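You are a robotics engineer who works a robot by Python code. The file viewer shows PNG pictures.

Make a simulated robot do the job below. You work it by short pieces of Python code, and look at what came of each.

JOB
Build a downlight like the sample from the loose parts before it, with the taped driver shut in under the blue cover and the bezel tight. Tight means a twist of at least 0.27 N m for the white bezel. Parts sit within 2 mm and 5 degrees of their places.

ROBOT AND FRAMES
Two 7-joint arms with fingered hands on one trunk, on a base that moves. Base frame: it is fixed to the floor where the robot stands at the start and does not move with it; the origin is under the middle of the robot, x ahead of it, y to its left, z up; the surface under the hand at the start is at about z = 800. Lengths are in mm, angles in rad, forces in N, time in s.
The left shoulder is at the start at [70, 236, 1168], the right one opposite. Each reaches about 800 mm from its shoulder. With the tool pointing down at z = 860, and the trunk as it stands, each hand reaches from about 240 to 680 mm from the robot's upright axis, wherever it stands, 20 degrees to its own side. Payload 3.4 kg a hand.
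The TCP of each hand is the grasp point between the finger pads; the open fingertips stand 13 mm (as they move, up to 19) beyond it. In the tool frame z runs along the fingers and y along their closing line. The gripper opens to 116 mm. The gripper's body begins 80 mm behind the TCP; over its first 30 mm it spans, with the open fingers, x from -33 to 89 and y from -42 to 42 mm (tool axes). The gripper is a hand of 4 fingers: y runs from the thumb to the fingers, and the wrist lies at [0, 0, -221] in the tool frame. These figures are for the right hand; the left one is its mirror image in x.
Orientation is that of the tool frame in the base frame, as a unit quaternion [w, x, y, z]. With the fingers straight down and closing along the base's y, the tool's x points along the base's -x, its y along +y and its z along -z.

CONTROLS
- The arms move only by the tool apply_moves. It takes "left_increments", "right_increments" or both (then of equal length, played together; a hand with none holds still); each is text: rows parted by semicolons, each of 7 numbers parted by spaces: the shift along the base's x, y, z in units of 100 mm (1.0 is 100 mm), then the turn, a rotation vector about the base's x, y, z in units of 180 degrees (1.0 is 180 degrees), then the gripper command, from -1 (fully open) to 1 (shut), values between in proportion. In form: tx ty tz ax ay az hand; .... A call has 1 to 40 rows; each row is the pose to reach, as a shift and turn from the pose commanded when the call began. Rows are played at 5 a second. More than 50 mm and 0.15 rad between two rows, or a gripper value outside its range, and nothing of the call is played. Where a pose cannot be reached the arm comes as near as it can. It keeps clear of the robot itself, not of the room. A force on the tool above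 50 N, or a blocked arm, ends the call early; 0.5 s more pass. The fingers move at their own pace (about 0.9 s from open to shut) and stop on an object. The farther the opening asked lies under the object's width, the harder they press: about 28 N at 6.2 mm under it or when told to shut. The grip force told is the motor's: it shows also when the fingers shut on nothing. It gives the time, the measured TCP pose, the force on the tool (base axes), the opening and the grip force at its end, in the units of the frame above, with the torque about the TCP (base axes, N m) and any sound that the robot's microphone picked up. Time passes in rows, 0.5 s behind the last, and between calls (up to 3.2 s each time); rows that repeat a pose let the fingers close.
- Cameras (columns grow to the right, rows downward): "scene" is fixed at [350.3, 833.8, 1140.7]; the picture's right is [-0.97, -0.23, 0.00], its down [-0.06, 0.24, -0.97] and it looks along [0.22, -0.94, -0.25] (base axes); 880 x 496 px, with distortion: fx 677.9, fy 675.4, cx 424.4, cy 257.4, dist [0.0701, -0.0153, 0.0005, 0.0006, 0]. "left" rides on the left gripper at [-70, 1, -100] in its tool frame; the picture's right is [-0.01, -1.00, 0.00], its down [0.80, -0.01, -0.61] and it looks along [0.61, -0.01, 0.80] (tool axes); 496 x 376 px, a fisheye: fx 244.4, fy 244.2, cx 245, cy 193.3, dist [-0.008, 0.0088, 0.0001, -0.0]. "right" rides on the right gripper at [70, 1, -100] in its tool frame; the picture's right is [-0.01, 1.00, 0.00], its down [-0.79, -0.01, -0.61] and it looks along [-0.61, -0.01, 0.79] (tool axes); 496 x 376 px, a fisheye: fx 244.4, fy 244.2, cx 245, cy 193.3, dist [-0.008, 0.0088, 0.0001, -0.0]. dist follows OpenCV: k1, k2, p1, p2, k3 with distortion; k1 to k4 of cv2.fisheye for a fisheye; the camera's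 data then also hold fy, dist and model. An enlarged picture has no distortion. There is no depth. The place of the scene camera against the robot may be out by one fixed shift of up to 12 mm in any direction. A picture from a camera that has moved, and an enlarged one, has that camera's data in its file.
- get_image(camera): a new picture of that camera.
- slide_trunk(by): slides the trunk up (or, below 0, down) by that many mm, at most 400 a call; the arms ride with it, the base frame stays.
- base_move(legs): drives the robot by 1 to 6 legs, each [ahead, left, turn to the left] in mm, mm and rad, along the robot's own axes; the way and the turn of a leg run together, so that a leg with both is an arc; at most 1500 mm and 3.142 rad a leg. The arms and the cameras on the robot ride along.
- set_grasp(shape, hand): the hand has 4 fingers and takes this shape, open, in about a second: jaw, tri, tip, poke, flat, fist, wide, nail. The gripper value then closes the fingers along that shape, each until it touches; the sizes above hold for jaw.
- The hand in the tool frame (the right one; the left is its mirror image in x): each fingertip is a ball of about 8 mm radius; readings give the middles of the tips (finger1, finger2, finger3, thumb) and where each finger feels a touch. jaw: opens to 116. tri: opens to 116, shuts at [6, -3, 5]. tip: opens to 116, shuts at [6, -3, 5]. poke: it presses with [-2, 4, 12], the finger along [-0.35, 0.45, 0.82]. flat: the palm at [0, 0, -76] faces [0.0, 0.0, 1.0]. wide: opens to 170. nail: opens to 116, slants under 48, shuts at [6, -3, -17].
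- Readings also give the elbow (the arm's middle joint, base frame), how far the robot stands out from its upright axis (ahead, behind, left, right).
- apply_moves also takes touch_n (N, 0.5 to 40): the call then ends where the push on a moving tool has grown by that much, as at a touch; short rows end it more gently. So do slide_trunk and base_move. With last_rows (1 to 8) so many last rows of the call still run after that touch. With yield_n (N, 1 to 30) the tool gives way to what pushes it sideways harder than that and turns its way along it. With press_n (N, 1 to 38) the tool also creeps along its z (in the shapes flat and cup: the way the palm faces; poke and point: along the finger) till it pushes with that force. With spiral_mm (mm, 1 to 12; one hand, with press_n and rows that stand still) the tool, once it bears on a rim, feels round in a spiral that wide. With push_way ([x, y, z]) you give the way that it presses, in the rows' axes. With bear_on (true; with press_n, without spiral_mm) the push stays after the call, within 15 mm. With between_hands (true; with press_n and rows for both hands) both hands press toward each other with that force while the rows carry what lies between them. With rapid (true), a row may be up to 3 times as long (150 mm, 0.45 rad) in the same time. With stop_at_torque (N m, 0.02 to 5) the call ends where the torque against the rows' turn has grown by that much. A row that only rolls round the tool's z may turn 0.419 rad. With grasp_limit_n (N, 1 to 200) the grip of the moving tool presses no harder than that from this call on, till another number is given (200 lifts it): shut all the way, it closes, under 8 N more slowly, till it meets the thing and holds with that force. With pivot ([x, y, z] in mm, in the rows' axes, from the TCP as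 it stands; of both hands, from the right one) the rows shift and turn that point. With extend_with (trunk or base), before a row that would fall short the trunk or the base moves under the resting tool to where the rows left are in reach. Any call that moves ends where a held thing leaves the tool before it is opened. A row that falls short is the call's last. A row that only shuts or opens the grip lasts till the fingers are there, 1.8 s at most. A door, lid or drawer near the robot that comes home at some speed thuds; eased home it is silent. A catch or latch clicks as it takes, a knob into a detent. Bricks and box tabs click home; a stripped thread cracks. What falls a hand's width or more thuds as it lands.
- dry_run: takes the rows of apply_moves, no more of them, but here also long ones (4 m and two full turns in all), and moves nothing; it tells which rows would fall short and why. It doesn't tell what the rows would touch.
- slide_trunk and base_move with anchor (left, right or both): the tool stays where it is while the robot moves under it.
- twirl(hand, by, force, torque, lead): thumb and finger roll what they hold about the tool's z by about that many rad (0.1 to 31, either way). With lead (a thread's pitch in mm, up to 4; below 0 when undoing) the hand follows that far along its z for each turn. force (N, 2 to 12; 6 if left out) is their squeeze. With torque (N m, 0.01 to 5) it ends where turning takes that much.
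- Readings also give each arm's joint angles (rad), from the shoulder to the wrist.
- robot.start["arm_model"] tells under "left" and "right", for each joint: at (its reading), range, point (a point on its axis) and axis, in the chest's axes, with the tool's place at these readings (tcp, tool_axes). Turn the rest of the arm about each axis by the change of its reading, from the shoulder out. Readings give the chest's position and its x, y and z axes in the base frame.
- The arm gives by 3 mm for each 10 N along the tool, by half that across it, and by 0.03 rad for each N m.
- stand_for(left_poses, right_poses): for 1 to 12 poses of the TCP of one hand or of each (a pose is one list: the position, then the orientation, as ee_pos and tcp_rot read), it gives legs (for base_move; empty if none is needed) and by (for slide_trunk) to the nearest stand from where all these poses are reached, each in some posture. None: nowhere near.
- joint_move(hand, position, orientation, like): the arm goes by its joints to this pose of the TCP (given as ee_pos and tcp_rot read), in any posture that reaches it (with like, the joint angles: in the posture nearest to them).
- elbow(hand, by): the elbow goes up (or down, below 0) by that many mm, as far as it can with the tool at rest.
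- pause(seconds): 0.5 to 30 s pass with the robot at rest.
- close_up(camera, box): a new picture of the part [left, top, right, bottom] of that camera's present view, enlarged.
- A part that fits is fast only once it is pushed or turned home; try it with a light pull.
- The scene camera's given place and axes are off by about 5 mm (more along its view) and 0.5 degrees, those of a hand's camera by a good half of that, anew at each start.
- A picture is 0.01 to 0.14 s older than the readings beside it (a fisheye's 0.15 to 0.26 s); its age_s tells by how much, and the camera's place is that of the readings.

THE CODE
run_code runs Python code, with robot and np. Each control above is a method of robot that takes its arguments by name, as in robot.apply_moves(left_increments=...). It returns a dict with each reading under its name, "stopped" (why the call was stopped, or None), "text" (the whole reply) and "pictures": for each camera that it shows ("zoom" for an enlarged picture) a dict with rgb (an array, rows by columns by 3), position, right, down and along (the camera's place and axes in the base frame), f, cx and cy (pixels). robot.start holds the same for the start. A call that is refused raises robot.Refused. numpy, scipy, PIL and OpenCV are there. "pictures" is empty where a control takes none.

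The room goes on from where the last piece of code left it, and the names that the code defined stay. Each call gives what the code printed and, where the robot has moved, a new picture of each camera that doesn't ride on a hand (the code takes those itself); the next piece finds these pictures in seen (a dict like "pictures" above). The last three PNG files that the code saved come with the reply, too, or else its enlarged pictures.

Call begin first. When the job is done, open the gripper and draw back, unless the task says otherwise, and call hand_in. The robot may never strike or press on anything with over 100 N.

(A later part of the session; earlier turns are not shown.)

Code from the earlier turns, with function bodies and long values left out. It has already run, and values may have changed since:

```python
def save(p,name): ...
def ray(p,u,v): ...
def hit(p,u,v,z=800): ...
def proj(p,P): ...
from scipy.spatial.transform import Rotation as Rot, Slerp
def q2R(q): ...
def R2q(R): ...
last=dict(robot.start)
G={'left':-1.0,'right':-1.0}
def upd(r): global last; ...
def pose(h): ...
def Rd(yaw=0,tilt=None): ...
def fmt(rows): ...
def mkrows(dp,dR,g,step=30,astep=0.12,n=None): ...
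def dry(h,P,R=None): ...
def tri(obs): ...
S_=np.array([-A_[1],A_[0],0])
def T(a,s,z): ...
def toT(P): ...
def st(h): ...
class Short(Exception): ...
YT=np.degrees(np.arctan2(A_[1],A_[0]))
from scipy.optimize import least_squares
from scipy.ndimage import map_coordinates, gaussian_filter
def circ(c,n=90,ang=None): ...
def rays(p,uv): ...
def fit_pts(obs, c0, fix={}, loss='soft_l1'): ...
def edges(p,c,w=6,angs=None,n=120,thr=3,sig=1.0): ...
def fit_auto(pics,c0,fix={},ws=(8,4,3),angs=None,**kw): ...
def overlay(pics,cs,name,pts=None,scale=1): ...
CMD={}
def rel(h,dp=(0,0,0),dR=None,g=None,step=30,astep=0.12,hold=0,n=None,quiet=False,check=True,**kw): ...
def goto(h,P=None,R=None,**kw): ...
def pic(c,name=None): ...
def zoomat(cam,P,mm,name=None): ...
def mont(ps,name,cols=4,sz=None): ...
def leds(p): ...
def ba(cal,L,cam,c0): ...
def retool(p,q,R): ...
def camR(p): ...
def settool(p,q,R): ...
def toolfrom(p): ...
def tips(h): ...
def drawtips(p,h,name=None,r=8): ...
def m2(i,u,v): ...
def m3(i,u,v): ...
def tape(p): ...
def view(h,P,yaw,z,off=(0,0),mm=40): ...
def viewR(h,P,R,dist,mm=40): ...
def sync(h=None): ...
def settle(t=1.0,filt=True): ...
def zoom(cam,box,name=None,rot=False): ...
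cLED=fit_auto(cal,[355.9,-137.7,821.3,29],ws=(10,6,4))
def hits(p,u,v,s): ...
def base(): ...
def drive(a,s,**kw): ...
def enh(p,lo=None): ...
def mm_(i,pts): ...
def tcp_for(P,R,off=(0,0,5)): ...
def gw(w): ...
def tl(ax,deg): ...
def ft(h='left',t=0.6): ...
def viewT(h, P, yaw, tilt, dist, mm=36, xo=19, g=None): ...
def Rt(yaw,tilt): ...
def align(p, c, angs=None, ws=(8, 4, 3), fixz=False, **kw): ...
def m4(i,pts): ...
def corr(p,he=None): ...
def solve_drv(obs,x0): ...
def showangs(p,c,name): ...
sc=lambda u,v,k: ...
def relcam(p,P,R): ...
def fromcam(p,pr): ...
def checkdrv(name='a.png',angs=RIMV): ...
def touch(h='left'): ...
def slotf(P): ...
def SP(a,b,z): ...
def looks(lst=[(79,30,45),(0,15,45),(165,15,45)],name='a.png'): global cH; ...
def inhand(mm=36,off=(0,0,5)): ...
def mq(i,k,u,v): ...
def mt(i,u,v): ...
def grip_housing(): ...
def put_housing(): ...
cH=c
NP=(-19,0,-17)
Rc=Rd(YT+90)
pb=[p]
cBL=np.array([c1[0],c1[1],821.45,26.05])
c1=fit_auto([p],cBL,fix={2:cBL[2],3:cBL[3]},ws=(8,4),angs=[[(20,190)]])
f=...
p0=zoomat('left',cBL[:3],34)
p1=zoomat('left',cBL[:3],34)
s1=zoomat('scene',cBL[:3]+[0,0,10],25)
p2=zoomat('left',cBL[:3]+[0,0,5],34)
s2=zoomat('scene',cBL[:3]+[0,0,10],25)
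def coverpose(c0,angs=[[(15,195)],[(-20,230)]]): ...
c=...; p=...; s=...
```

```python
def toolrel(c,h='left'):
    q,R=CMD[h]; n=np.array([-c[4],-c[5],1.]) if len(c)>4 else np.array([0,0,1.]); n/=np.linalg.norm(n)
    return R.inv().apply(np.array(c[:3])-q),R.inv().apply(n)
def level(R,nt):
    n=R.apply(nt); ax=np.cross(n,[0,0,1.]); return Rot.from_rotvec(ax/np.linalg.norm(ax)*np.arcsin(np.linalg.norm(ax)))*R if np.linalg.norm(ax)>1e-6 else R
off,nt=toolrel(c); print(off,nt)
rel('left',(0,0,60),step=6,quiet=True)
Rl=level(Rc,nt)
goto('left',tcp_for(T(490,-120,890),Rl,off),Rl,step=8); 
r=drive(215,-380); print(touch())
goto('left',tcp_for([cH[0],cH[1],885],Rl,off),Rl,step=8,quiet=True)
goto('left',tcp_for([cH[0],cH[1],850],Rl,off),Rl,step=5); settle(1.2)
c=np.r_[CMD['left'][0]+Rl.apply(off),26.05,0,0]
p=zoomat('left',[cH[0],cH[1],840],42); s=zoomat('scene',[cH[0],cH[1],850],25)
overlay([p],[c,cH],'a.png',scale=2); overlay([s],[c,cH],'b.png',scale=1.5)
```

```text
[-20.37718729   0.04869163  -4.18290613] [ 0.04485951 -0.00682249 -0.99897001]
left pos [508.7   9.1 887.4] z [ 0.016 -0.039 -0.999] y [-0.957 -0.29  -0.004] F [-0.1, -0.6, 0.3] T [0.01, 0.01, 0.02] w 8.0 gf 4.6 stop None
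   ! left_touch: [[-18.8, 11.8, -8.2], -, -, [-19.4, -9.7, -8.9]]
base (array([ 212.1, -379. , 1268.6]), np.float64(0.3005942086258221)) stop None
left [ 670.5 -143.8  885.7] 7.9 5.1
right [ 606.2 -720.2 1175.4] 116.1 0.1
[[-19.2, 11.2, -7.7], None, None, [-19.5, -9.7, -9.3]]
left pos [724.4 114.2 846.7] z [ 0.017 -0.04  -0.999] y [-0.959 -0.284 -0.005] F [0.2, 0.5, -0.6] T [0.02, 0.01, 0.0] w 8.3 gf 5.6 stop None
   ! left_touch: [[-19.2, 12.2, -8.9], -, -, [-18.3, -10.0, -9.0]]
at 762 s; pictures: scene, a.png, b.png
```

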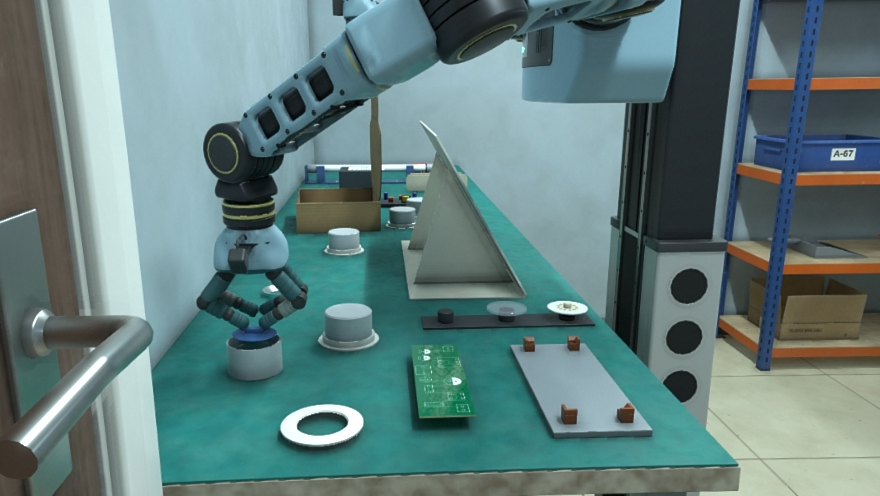

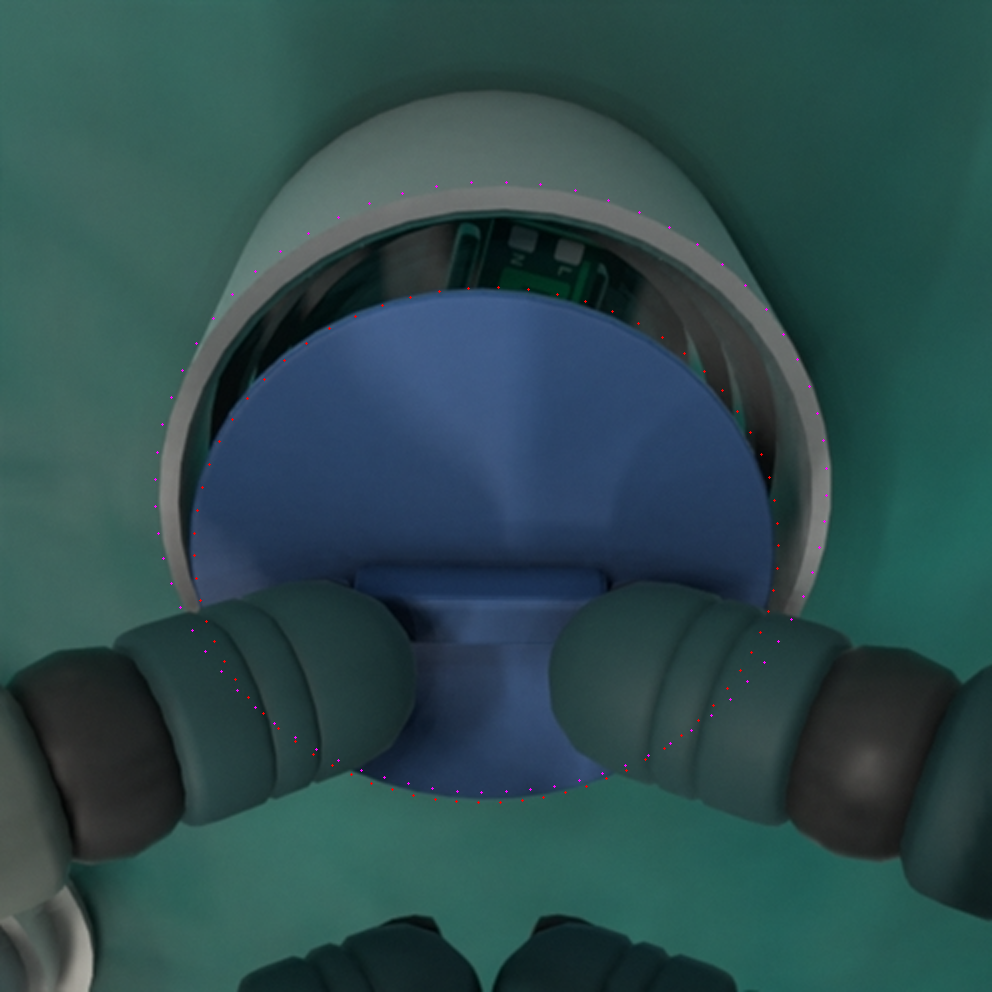

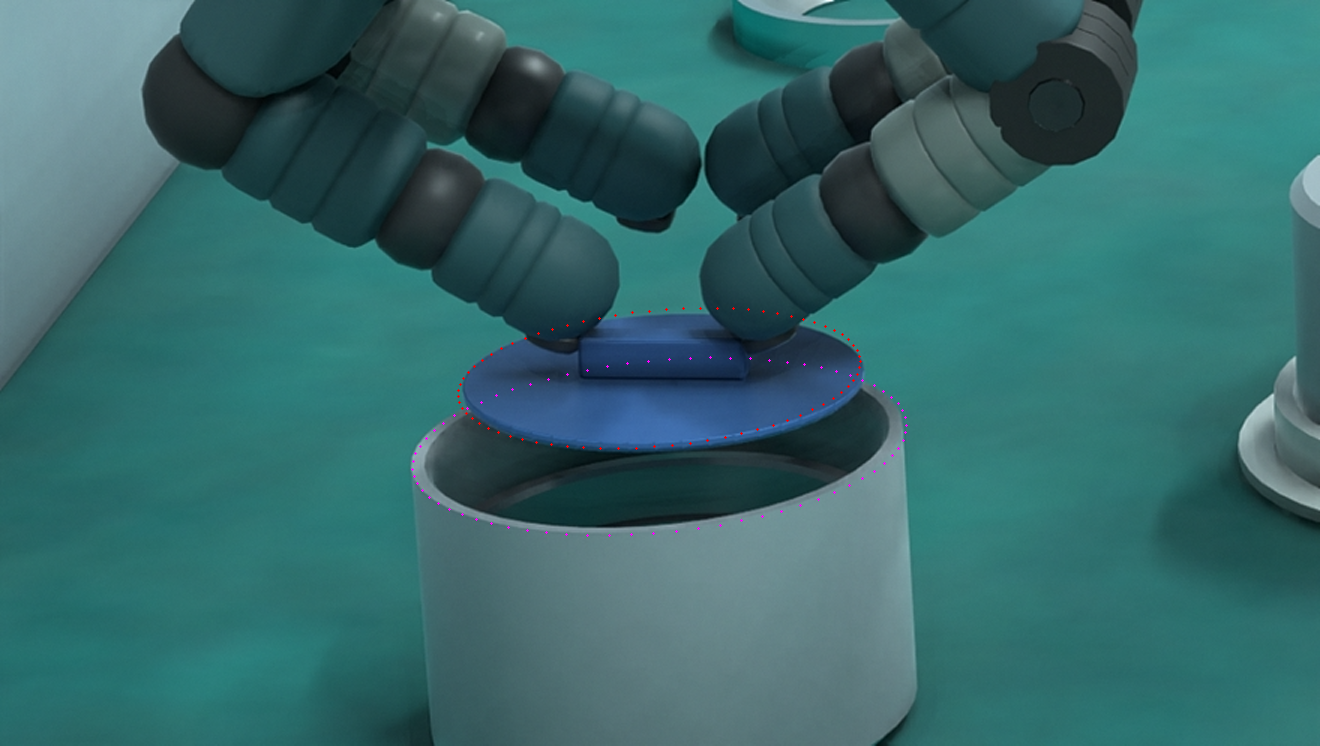

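```python
RA=[(15,195)]
def align_s(s,angs=[(10,190)]):
    # scene: shift only across the view
    cc=np.array(cH,float); pts=None
    q=dict(s)
    for w in (5,3):
        pts=edges(q,cH,w,angs)
        def f(x):
            t=dict(q); t['position']=q['position']+x[0]*s['right']+x[1]*s['down']
            d=rays(t,pts); X=t['position']+d*((cH[2]-t['position'][2])/d[:,2])[:,None]-cH[:3]
            rr=np.linalg.norm(X,axis=1); e=X/rr[:,None]; m=np.cross(np.cross([0,0,1.],e),d); m/=np.linalg.norm(m,axis=1)[:,None]
            return (rr-cH[3])*np.abs((m*e).sum(1))
        x=least_squares(f,[0,0],loss='soft_l1',f_scale=0.15).x
        q['position']=q['position']+x[0]*s['right']+x[1]*s['down']
    q['shift']=q['position']-s['position']; return q
q=align(p,cH,angs=RA,ws=(6,3)); qs=align_s(s); print(q['shift'],qs['shift'])
c=fit_auto([q,qs],c,fix={3:26.05},ws=(6,4,3),angs=[[(15,195),(265,310)],[(-10,220)]]); print(c[:2]-cH[:2],c[4:])
PREL=relcam(q,c[:3],Rot.identity())
def checkpart(r,name='a.png',angs=RA,zc=835,fixz=False):
    p=zoomat('left',[cH[0],cH[1],zc],42); q=align(p,cH,angs=angs,ws=(6,3),fixz=fixz)
    P,R=fromcam(q,PREL); print('shift',q['shift'].round(2),'e',round(q['e'],2),'part off',(P-[cH[0],cH[1],0]).round(2),'F',last.get('left_mean force'),touch())
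    overlay([enh(q)],[np.r_[P,r],cH],name,scale=2); return P,q
P=c[:3]
for dz in (-8,-6,-4,-2):
    rel('left',((cH[0]-P[0])*.8,(cH[1]-P[1])*.8,dz),step=2,quiet=True); settle()
    P,q=checkpart(26.05)
    if np.linalg.norm(last['left_mean force'])>0.9: break
zoomat('scene',[cH[0],cH[1],845],25,'b.png');
```

```text
[-0.46097276  0.14486236 -0.18024196] [-0.29156791 -0.00082507 -0.25337353]
circle [718.29 132.93 849.21  26.05   0.04   0.02] T [726.  -81.1 849.2] err 0.08 [74, 77]
[-1.69565673  0.57892966] [0.03562977 0.01622402]
shift [-0.11  0.79  0.55] e 0.02 part off [  0.65   0.2  841.84] F [0.1, 0.0, -0.09] [[-18.4, 11.2, -9.7], None, None, [-19.2, -10.8, -9.4]]
shift [-0.12 -0.32  0.03] e 0.02 part off [  0.37  -0.41 835.73] F [-0.04, -0.26, -0.19] [[-18.5, 11.4, -8.3], None, None, [-18.8, -11.1, -9.3]]
shift [-0.18 -0.11  0.23] e 0.02 part off [ -0.38  -0.04 831.66] F [-0.26, -0.11, 0.03] [[-19.4, 11.9, -8.7], None, None, [-19.0, -11.4, -9.0]]
shift [ 0.04 -0.26 -0.5 ] e 0.03 part off [ -0.02  -0.52 829.62] F [0.07, 0.09, -0.17] [[-19.3, 10.5, -8.9], None, None, [-19.3, -10.9, -9.0]]
at 771 s; pictures: scene, a.png, b.png
```

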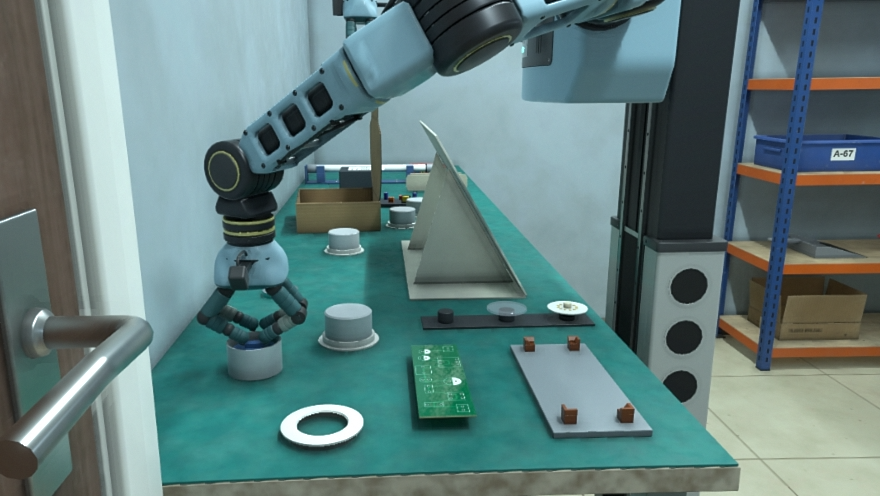

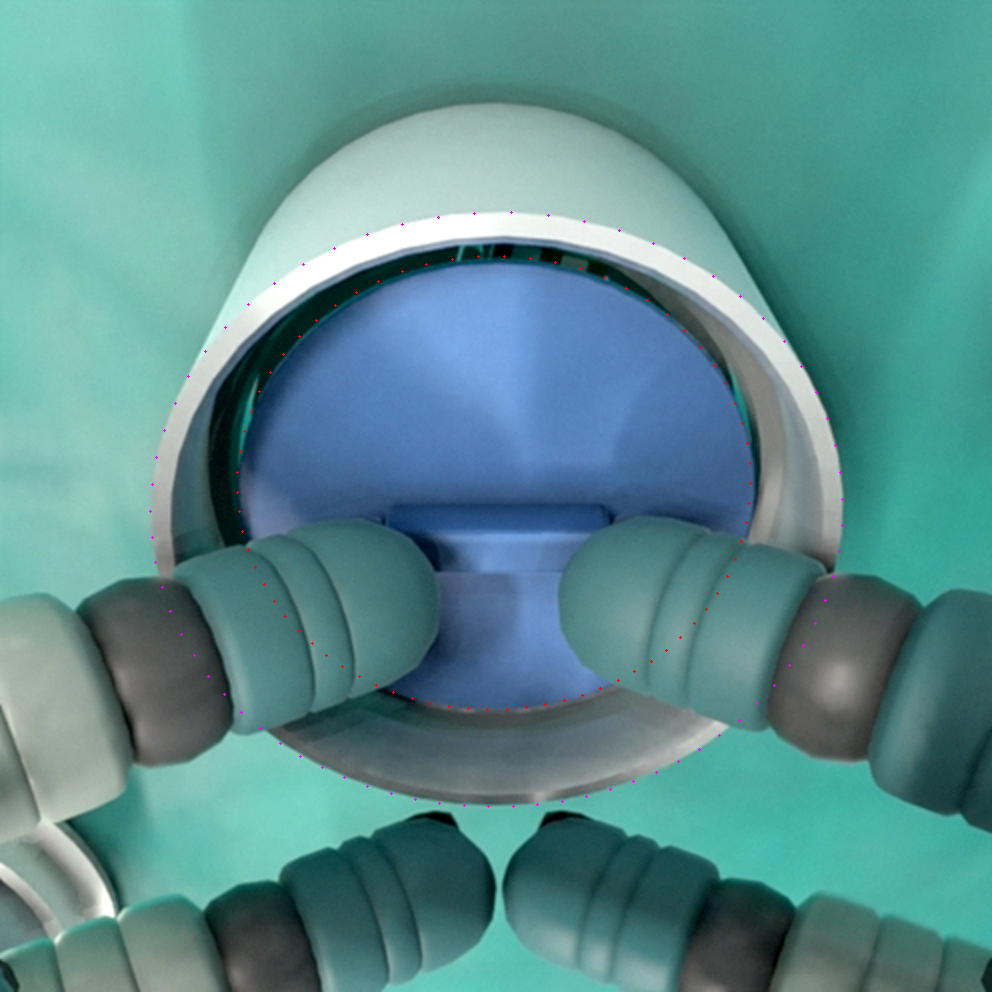

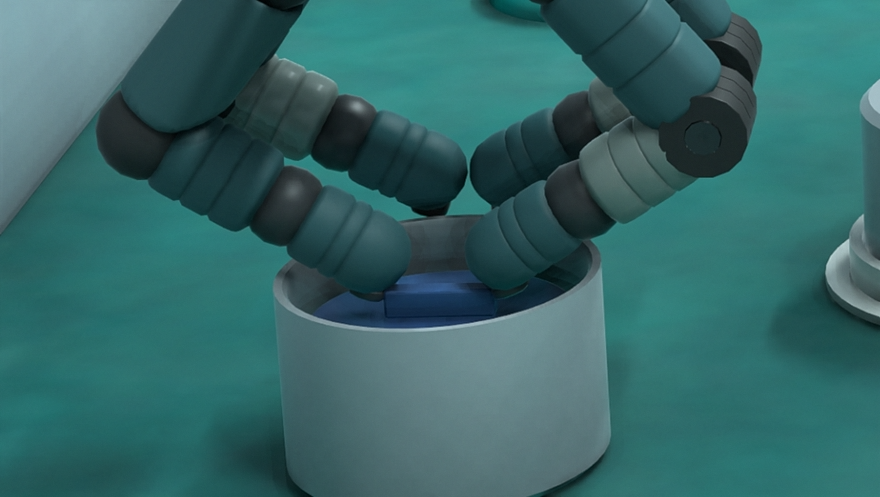

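```python
RA=[(15,195),(255,320)]
P,q=checkpart(26.05,angs=RA)
for dz in (-1.2,-1.0,-0.8):
    rel('left',((cH[0]-P[0])*.7,(cH[1]-P[1])*.7,dz),step=2,quiet=True); settle()
    P,q=checkpart(26.05,angs=RA)
    if np.linalg.norm(last['left_mean force'])>0.9: break
zoomat('scene',[cH[0],cH[1],845],25,'b.png');
```

```text
shift [ 0.02 -0.24 -0.25] e 0.04 part off [ -0.04  -0.49 829.87] F [0.07, 0.09, -0.17] [[-19.3, 10.5, -8.9], None, None, [-19.3, -10.9, -9.0]]
shift [-0.18  0.05  0.07] e 0.03 part off [ -0.01  -0.08 828.71] F [-0.35, 0.21, 0.09] [[-19.0, 11.4, -8.4], None, None, [-19.5, -11.2, -8.9]]
shift [-0.37 -0.28 -0.19] e 0.04 part off [  0.14  -0.27 828.12] F [0.03, -0.12, -0.04] [[-18.7, 11.4, -8.4], None, None, [-19.7, -10.7, -9.5]]
shift [-0.45 -0.2  -0.6 ] e 0.04 part off [  0.2    0.19 827.07] F [-0.03, -0.32, 0.04] [[-19.3, 11.8, -8.7], None, None, [-19.0, -11.5, -9.5]]
at 776 s; pictures: scene, a.png, b.png
```

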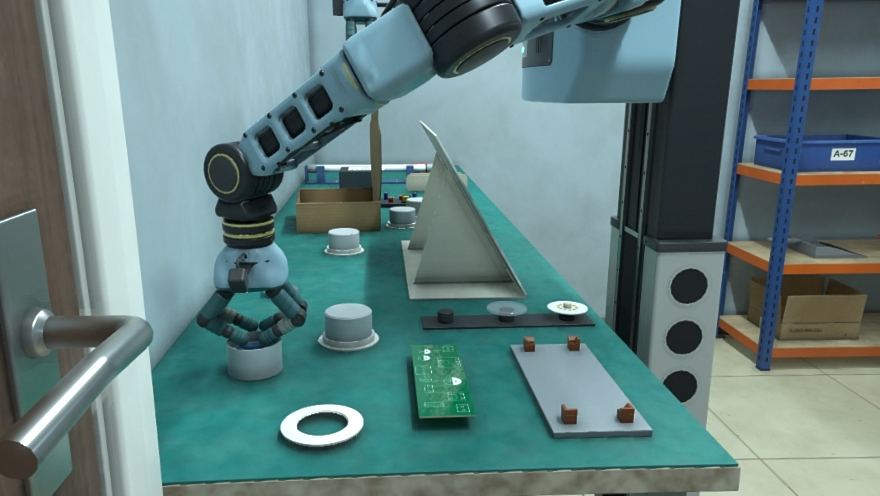

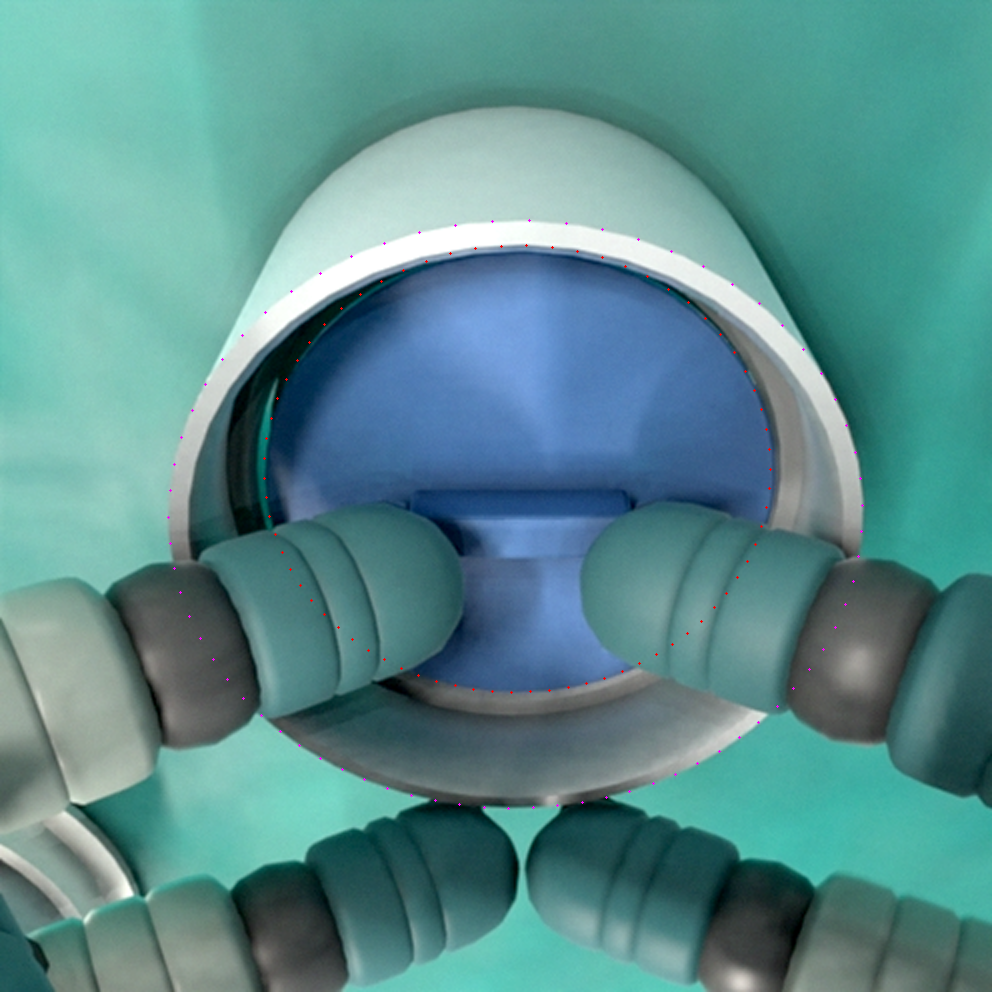

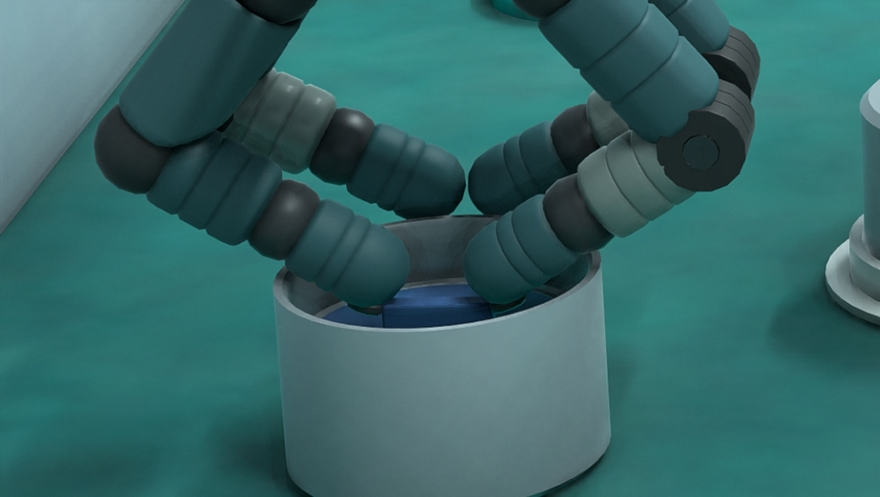

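```python
r=rel('left',g=gw(13),hold=3); settle(0.5)
rel('left',(0,0,45),step=4,quiet=True)
upd(robot.set_grasp(shape='jaw',hand='left')); G['left']=-1
pv=looks()
```

```text
left pos [726.9 113.8 825. ] z [ 0.017 -0.04  -0.999] y [-0.959 -0.284 -0.005] F [1.1, 1.1, 0.0] T [-0.02, -0.03, -0.01] w 13.6 gf 0.1 stop None
circle [720.16 132.42 840.14  32.1 ] T [727.6 -82.1 840.1] err 0.06 [46, 119, 50]
at 795 s; pictures: scene, a.png
```

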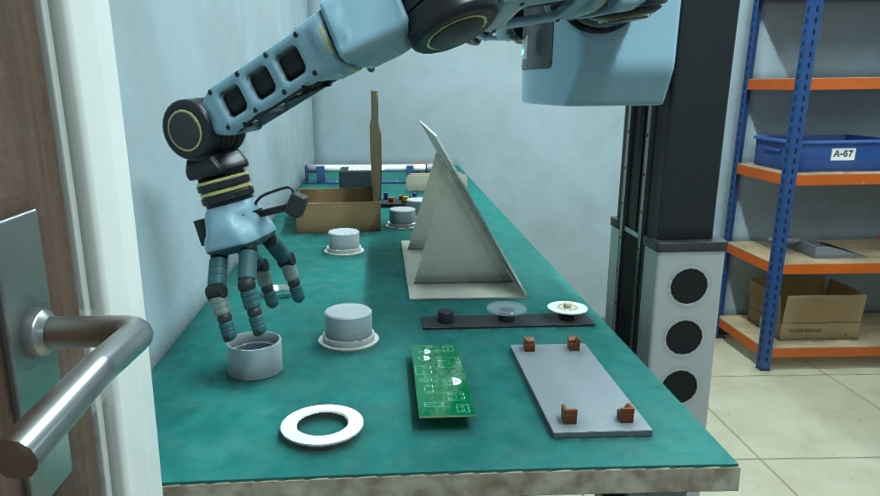

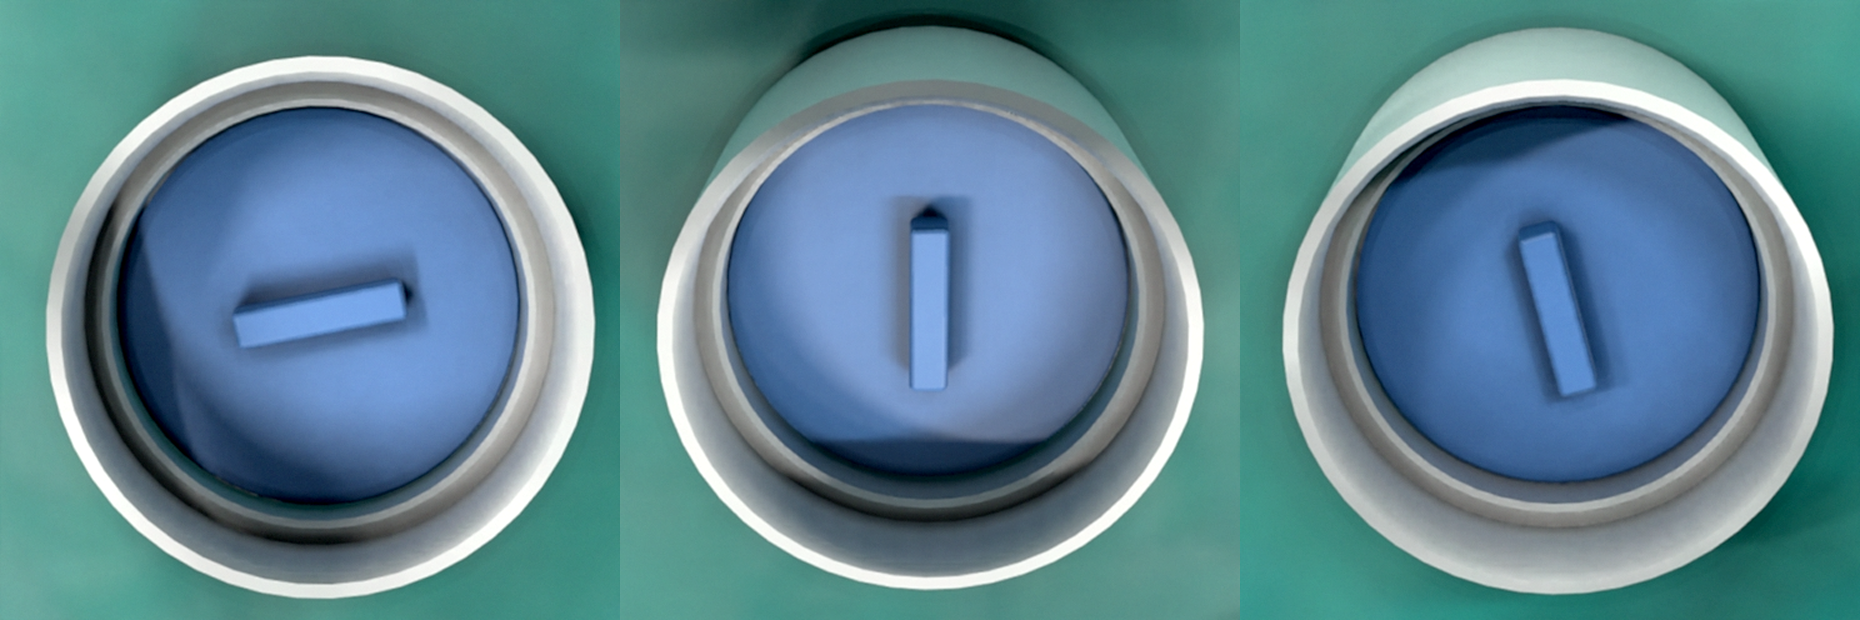

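```python
def blue_edge(p):
    im=gaussian_filter(p['rgb'].astype(float),(1,1,0)); m=(im[...,2]-im[...,0])/(im.sum(2)+20)
    q=dict(p); q['rgb']=np.repeat(np.clip(m*700,0,255)[...,None],3,2); return q
c=fit_auto([blue_edge(p) for p in pv],[cH[0],cH[1],820,26.05,0,0],fix={3:26.05},ws=(8,5,4),angs=[[(170,20)],[(100,290)],[(-90,90)]]); print(c[:2]-cH[:2],c[4:])
for o in ([mt(0,401,284),mt(1,946,231),mt(2,1596,388)],[mt(0,234,314),mt(1,945,389),mt(2,1556,234)],[mt(0,406,314),mt(1,912,231),mt(2,1563,396)],[mt(0,240,348),mt(1,913,389),mt(2,1521,241)]):
    X,r=tri(o); print(X-[cH[0],cH[1],0],r)
overlay([enh(p) for p in pv],[c],'a.png')
```

```text
circle [720.47 132.7  820.99  26.05  -0.03  -0.02] T [728.  -81.9 821. ] err 0.05 [68, 61, 61]
[0.30984108 0.27808362] [-0.03047748 -0.0156887 ]
[ 10.24171365   3.87892155 825.6       ] [1.3 2.8 1.5]
[-10.25828635  -2.12107845 825.6       ] [1.4 3.  1.7]
[ 10.44171365   2.67892155 827.7       ] [1.1 2.7 1.6]
[ -9.85828635  -3.52107845 827.6       ] [1.3 2.6 1.3]
at 795 s; pictures: a.png
```

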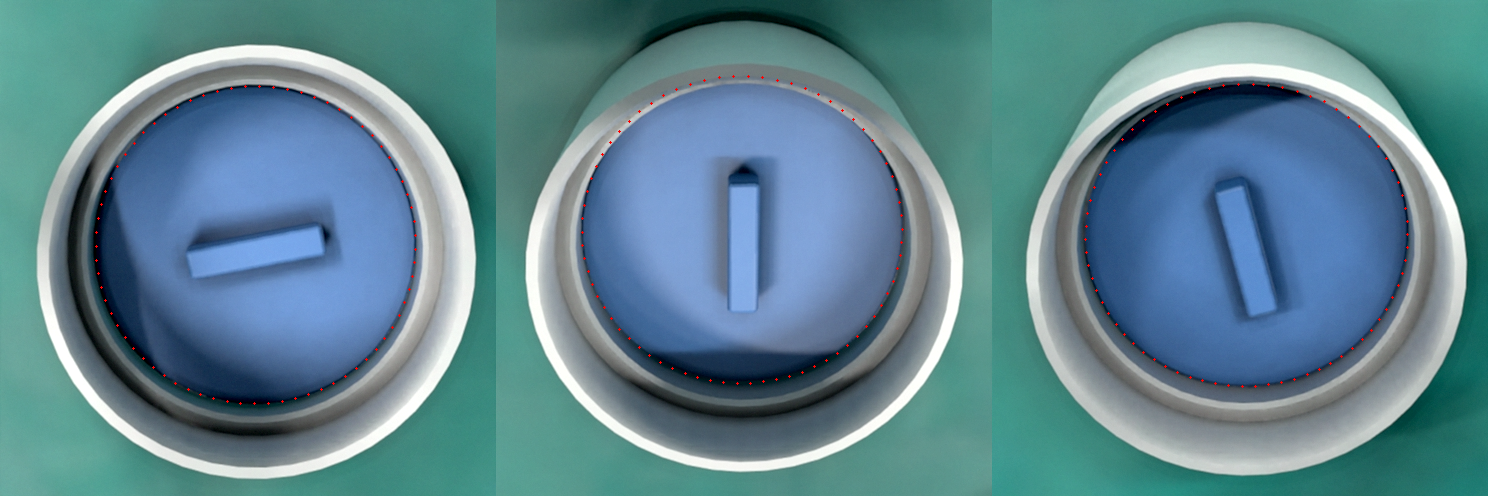

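```python
for o in ([mt(0,401,284),mt(1,912,231),mt(2,1596,388)],[mt(0,234,314),mt(1,913,389),mt(2,1556,234)],[mt(0,406,314),mt(1,946,231),mt(2,1563,396)],[mt(0,240,348),mt(1,945,389),mt(2,1521,241)]):
    X,r=tri(o); print(X-[cH[0],cH[1],0],r)
Rc=Rt(90,-5)
goto('left',T(660,-200,950),Rd(YT+90),quiet=True)
r=drive(-62,-380)
upd(robot.set_grasp(shape='nail',hand='left')); G['left']=-1
rel('left',g=gw(30),hold=3,quiet=True,grasp_limit_n=5)
pb=[]
for z,ds in ((880,0),(860,-25),(850,0)):
    goto('left',tcp_for(np.array([cLED[0],cLED[1],z])+ds*S_,Rc,NP),Rc,step=15,quiet=True); settle(1.2)
    pb.append(zoomat('left',cLED[:3],36))
c=fit_auto(pb,cLED,ws=(8,5,4)); c1=fit_auto(pb[-1:],cLED,fix={2:cLED[2],3:cLED[3]},ws=(8,5,4),angs=[[(20,190)]])
overlay(pb,[c1],'a.png'); zoomat('scene',cLED[:3]+[0,0,10],25,'b.png');
```

```text
[  9.74171365   5.27892155 826.5       ] [0.2 0.1 0.1]
[-10.65828635  -0.72107845 826.5       ] [0.1 0.3 0.2]
[ 10.94171365   1.27892155 826.3       ] [0.2 0.1 0.1]
[ -9.55828635  -4.92107845 826.2       ] [0.1 0.1 0.2]
base (array([ -59.5, -380.5, 1268.1]), np.float64(0.3007193365805783)) stop None
left [ 387.7 -200.5  949.3] 99.3 0.0
right [ 335.7 -720.5 1175.8] 116.1 0.1
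circle [ 355.59 -136.75  822.05   28.96] T [ 300.6 -234.   822.1] err 0.18 [120, 120, 108]
circle [ 355.37 -137.21  821.25   29.16] T [ 300.3 -234.4  821.3] err 0.12 [57]
at 813 s; pictures: scene, a.png, b.png
```

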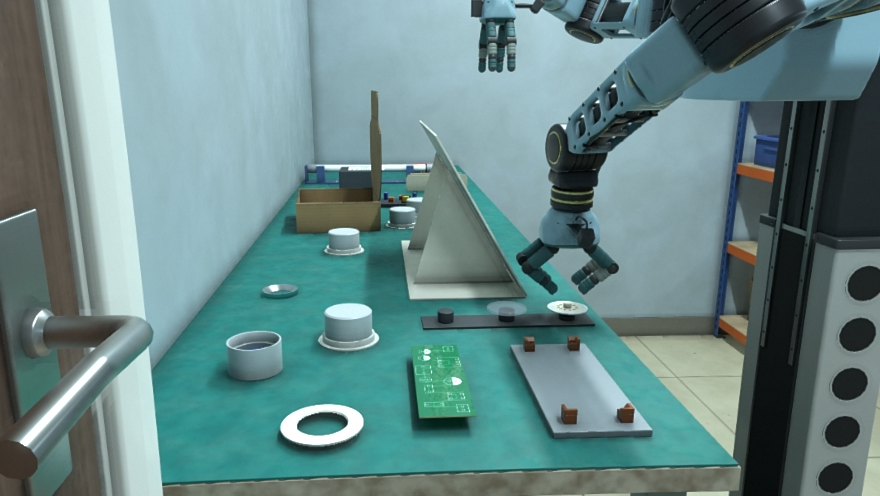

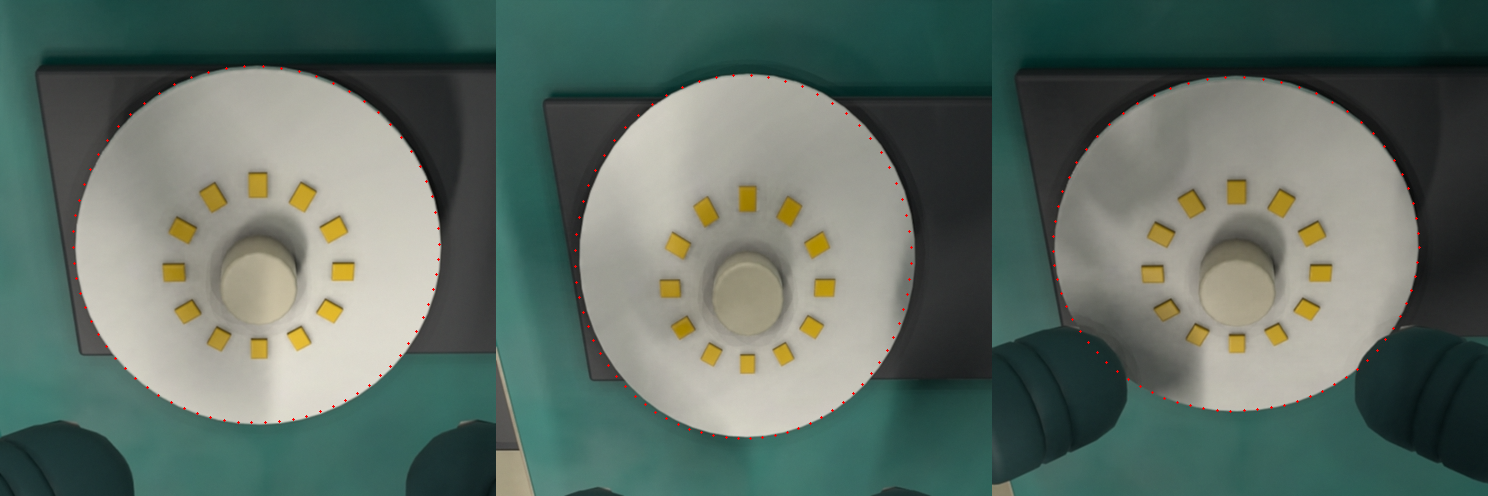

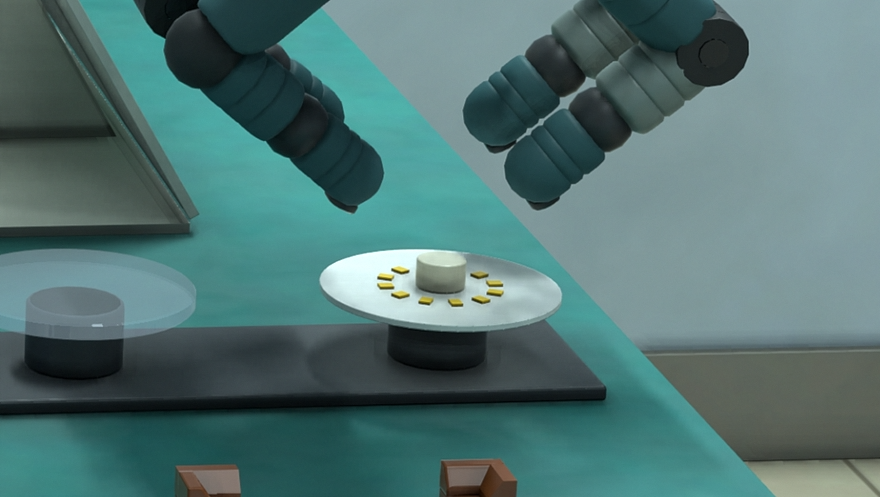

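```python
rel('left',g=gw(12),hold=3,quiet=True)
goto('left',tcp_for([c1[0],c1[1],837],Rc,NP),Rc,step=3,quiet=True); settle()
for k in range(2):
    p=zoomat('left',cLED[:3],36); c1=fit_auto([p],cLED,fix={3:cLED[3]},ws=(8,4),angs=[[(20,190),(265,310)]])
    q,R=p['tool']; d=c1[:3]-(q+R.apply(NP)); print(d)
    rel('left',(d[0],d[1],-2),quiet=True); settle()
for i in range(14):
    rel('left',(0,0,-0.5),quiet=True); f,_=ft()
    if f[2]>0.5 or touch(): break
print(CMD['left'][0]+Rc.apply(NP),f,touch())
p0=zoomat('left',cLED[:3],36)
r=rel('left',g=gw(2),hold=5,grasp_limit_n=5); print(last['left_fingertips'],last['left_mean force'])
p1=zoomat('left',cLED[:3],36); s1=zoomat('scene',cLED[:3]+[0,0,10],25)
rel('left',(0,0,8),step=1); settle(3); print(last['left_fingertips'],touch())
p2=zoomat('left',cLED[:3]+[0,0,7],36); s2=zoomat('scene',cLED[:3]+[0,0,10],25)
mont([p0,p1,p2],'a.png'); mont([s1,s2],'b.png')
```

```text
circle [ 355.76 -137.22  821.57   29.16] T [ 300.7 -234.5  821.6] err 0.11 [72]
[  0.39672583   0.26645053 -15.49205715]
circle [ 355.5  -137.43  821.39   29.16] T [ 300.4 -234.6  821.4] err 0.13 [72]
[ -0.40306771  -0.32526326 -13.1381837 ]
[ 355.16851984 -137.37752417  829.5625789 ] [0.14 0.05 0.94] [[-23.0, 11.3, -7.6], None, None, [-22.8, -10.2, -9.4]]
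left pos [ 360.9 -157.   816. ] z [ 0.026 -0.082 -0.996] y [-0.957 -0.291 -0.001] F [0.2, -0.1, 2.0] T [0.03, 0.05, 0.0] w 2.9 gf 5.1 stop None
   ! left_touch: [[-20.0, 6.4, -14.8], -, -, [-19.9, -4.4, -15.1]]
[[-19.1, 11.7, -16.5], [18.7, 5.7, -17.8], [19.6, -6.4, -18.6], [-19.2, -10.1, -17.3]] [0.24, -0.14, 2.03]
left pos [ 360.1 -156.7  823.1] z [ 0.028 -0.083 -0.996] y [-0.957 -0.291 -0.003] F [0.3, -0.9, -0.1] T [0.01, -0.01, 0.03] w 0.6 gf 3.0 stop None
   ! left_touch: [[-19.5, 6.3, -9.9], -, -, [-19.7, -4.6, -10.0]]
[[-19.1, 9.7, -17.3], [18.7, 5.7, -17.8], [19.0, -6.9, -18.5], [-18.6, -9.3, -17.9]] [[-20.7, 6.0, -10.1], None, None, [-19.9, -5.5, -9.9]]
at 833 s; pictures: scene, a.png, b.png
```

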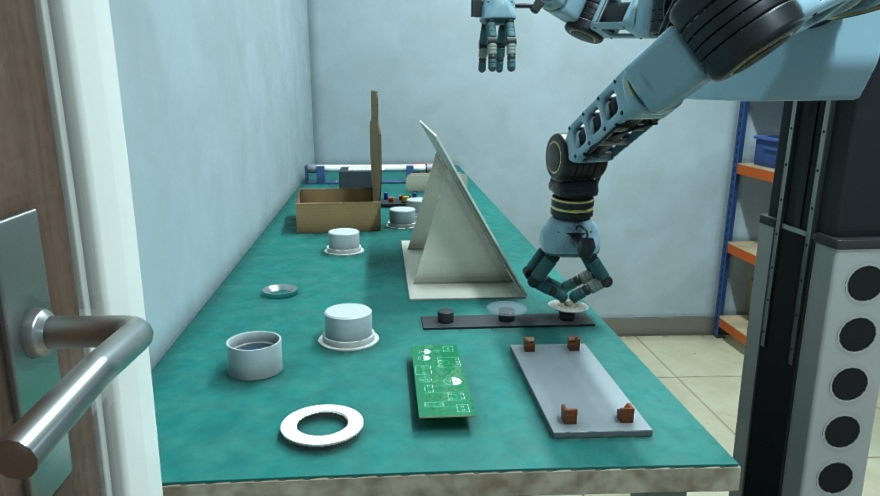

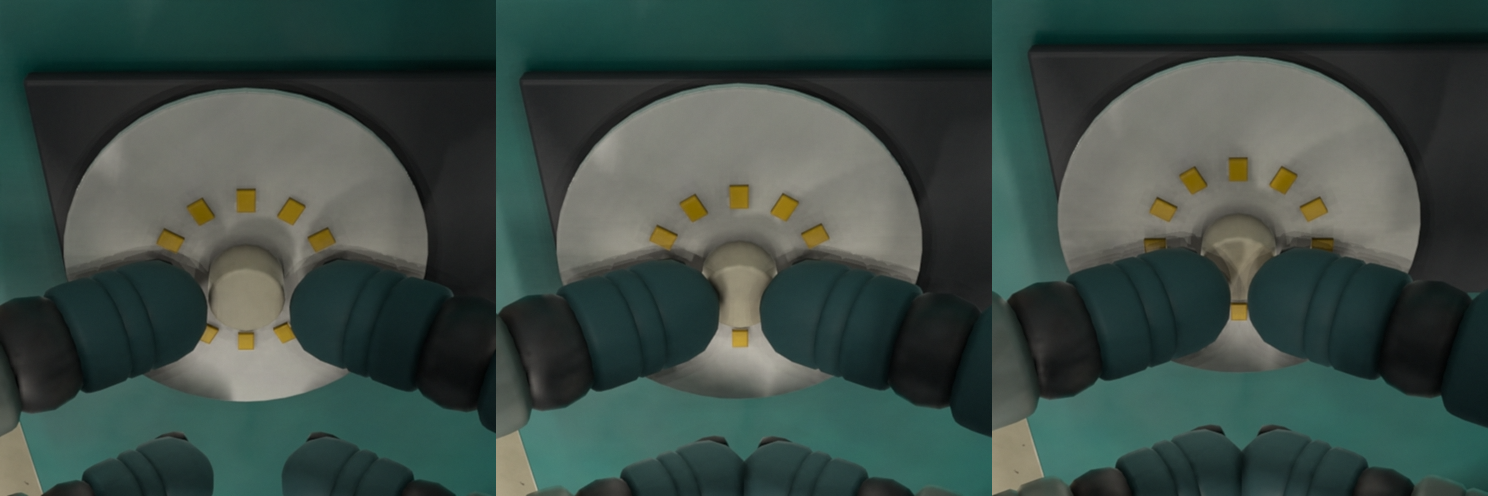

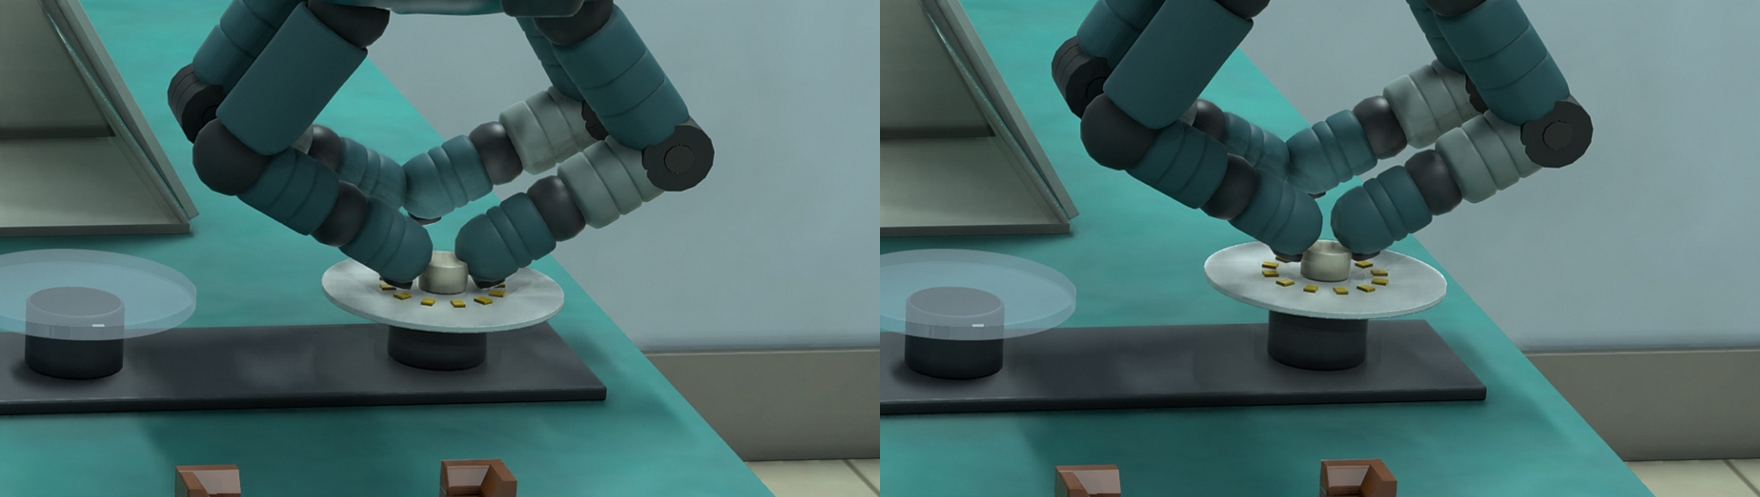

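```python
rel('left',g=1.0,hold=3,grasp_limit_n=5)
rel('left',(0,0,2),step=1,quiet=True)
def partpose(c0,angs=[[(15,195),(265,310)],[(-20,230)]],mm=38):
    p=zoomat('left',c0[:3],mm); s=zoomat('scene',np.array(c0[:3])+[0,0,8],25)
    c=fit_auto([p,s],c0,fix={3:c0[3]},ws=(12,7,4),angs=angs)
    return p,s,c
c=np.array([cLED[0],cLED[1],826.5,29.16,0,0.0])
for i in range(3):
    settle(4); print(touch(),last['left_fingertips'][0],last['left_fingertips'][3],last['left_grasp_force']); p,s,c=partpose(c); print(c[4:])
overlay([p,s],[c],'a.png')
```

```text
left pos [ 360.2 -156.6  823.1] z [ 0.028 -0.083 -0.996] y [-0.957 -0.291 -0.003] F [0.1, 0.0, 0.4] T [0.0, -0.05, 0.01] w 0.6 gf 3.0 stop None
   ! left_touch: [[-19.7, 6.3, -10.0], -, -, [-20.3, -5.1, -10.2]]
[[-19.6, 6.1, -10.3], None, None, [-20.0, -4.5, -9.7]] [-19.1, 9.7, -17.3] [-18.6, -9.3, -17.9] 3.4
circle [ 354.2  -136.46  826.14   29.16    0.02   -0.01] T [ 299.4 -233.3  826.1] err 0.11 [75, 69]
[ 0.02023621 -0.00684483]
[[-19.7, 5.9, -8.9], None, None, [-19.9, -5.5, -8.7]] [-18.5, 8.4, -16.9] [-18.6, -9.3, -17.9] 3.1
circle [ 354.18 -136.44  826.15   29.16    0.01   -0.01] T [ 299.4 -233.3  826.2] err 0.13 [75, 68]
[ 0.01297606 -0.00740779]
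[[-19.3, 6.2, -9.0], None, None, [-19.9, -5.5, -9.3]] [-18.5, 8.4, -16.9] [-18.6, -9.3, -17.9] 2.8
circle [ 354.24 -136.41  826.11   29.16    0.     -0.01] T [ 299.5 -233.3  826.1] err 0.12 [75, 68]
[ 0.00263019 -0.01022609]
at 847 s; pictures: scene, a.png
```

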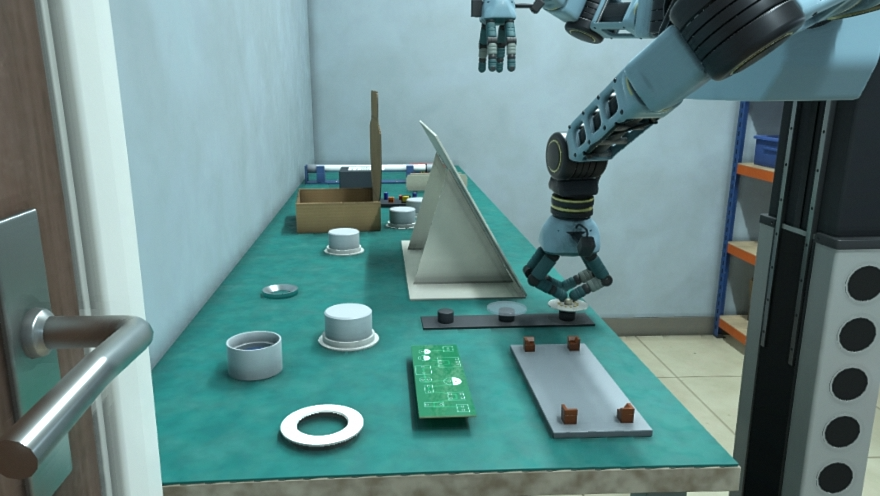

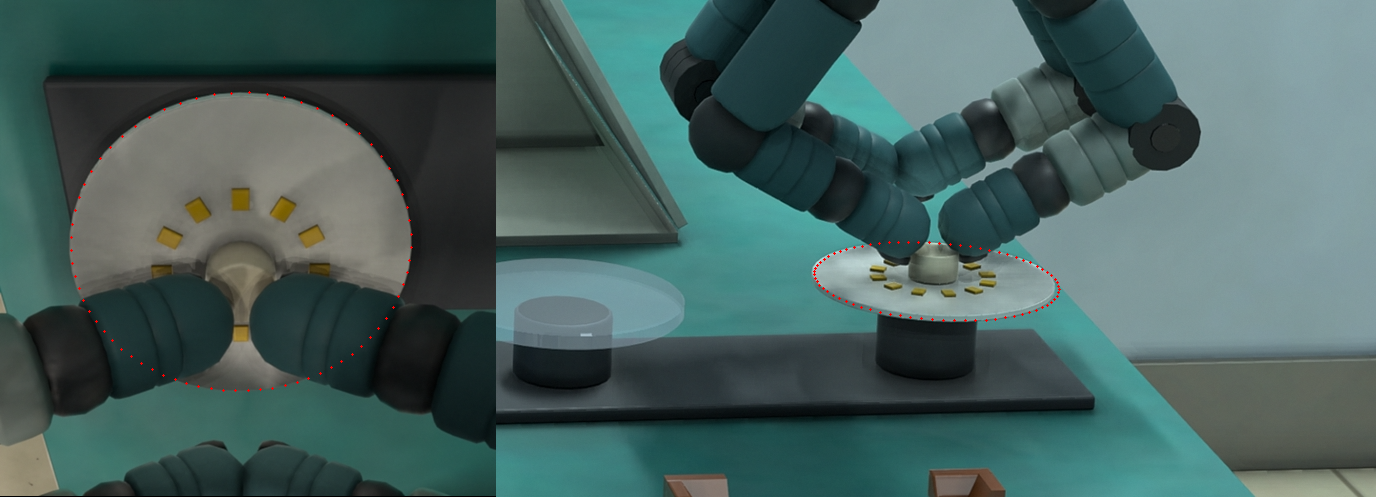

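```python
for i in range(5):
    settle(6); print(touch(),last['left_fingertips'][0],last['left_fingertips'][3],last['left_grasp_force']); p,s,c=partpose(c); print(c[4:])
overlay([p,s],[c],'a.png')
```

```text
[[-20.6, 6.1, -8.3], None, None, [-20.0, -6.8, -9.4]] [-18.5, 8.4, -16.9] [-18.6, -9.3, -17.9] 3.0
circle [ 354.24 -136.39  826.17   29.16    0.     -0.01] T [ 299.5 -233.3  826.2] err 0.13 [75, 73]
[ 0.00162873 -0.00900301]
[[-19.7, 6.5, -9.0], None, None, [-19.9, -5.7, -8.6]] [-18.5, 8.4, -16.9] [-18.6, -9.3, -17.9] 2.8
circle [ 354.23 -136.38  826.18   29.16    0.     -0.01] T [ 299.5 -233.3  826.2] err 0.14 [75, 75]
[ 0.00197317 -0.00856405]
[[-19.9, 6.0, -8.6], None, None, [-19.6, -5.0, -9.3]] [-19.1, 10.3, -16.8] [-18.6, -9.3, -17.9] 3.4
circle [ 354.13 -136.5   825.77   29.16    0.03   -0.  ] T [ 299.3 -233.3  825.8] err 0.1 [75, 62]
[ 0.03429694 -0.00075744]
[[-19.5, 6.5, -9.2], None, None, [-20.2, -4.8, -8.4]] [-19.1, 10.3, -16.8] [-18.6, -9.3, -17.9] 2.9
circle [ 354.07 -136.49  825.82   29.16    0.04   -0.  ] T [ 299.3 -233.3  825.8] err 0.09 [75, 58]
[ 0.03708366 -0.00137794]
[[-20.3, 6.5, -9.0], None, None, [-20.1, -4.5, -9.2]] [-19.1, 10.3, -16.8] [-18.6, -9.3, -17.9] 3.0
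circle [ 354.07 -136.49  825.8    29.16    0.04   -0.  ] T [ 299.3 -233.3  825.8] err 0.08 [75, 57]
[ 0.03596063 -0.00127334]
at 877 s; pictures: scene, a.png
```

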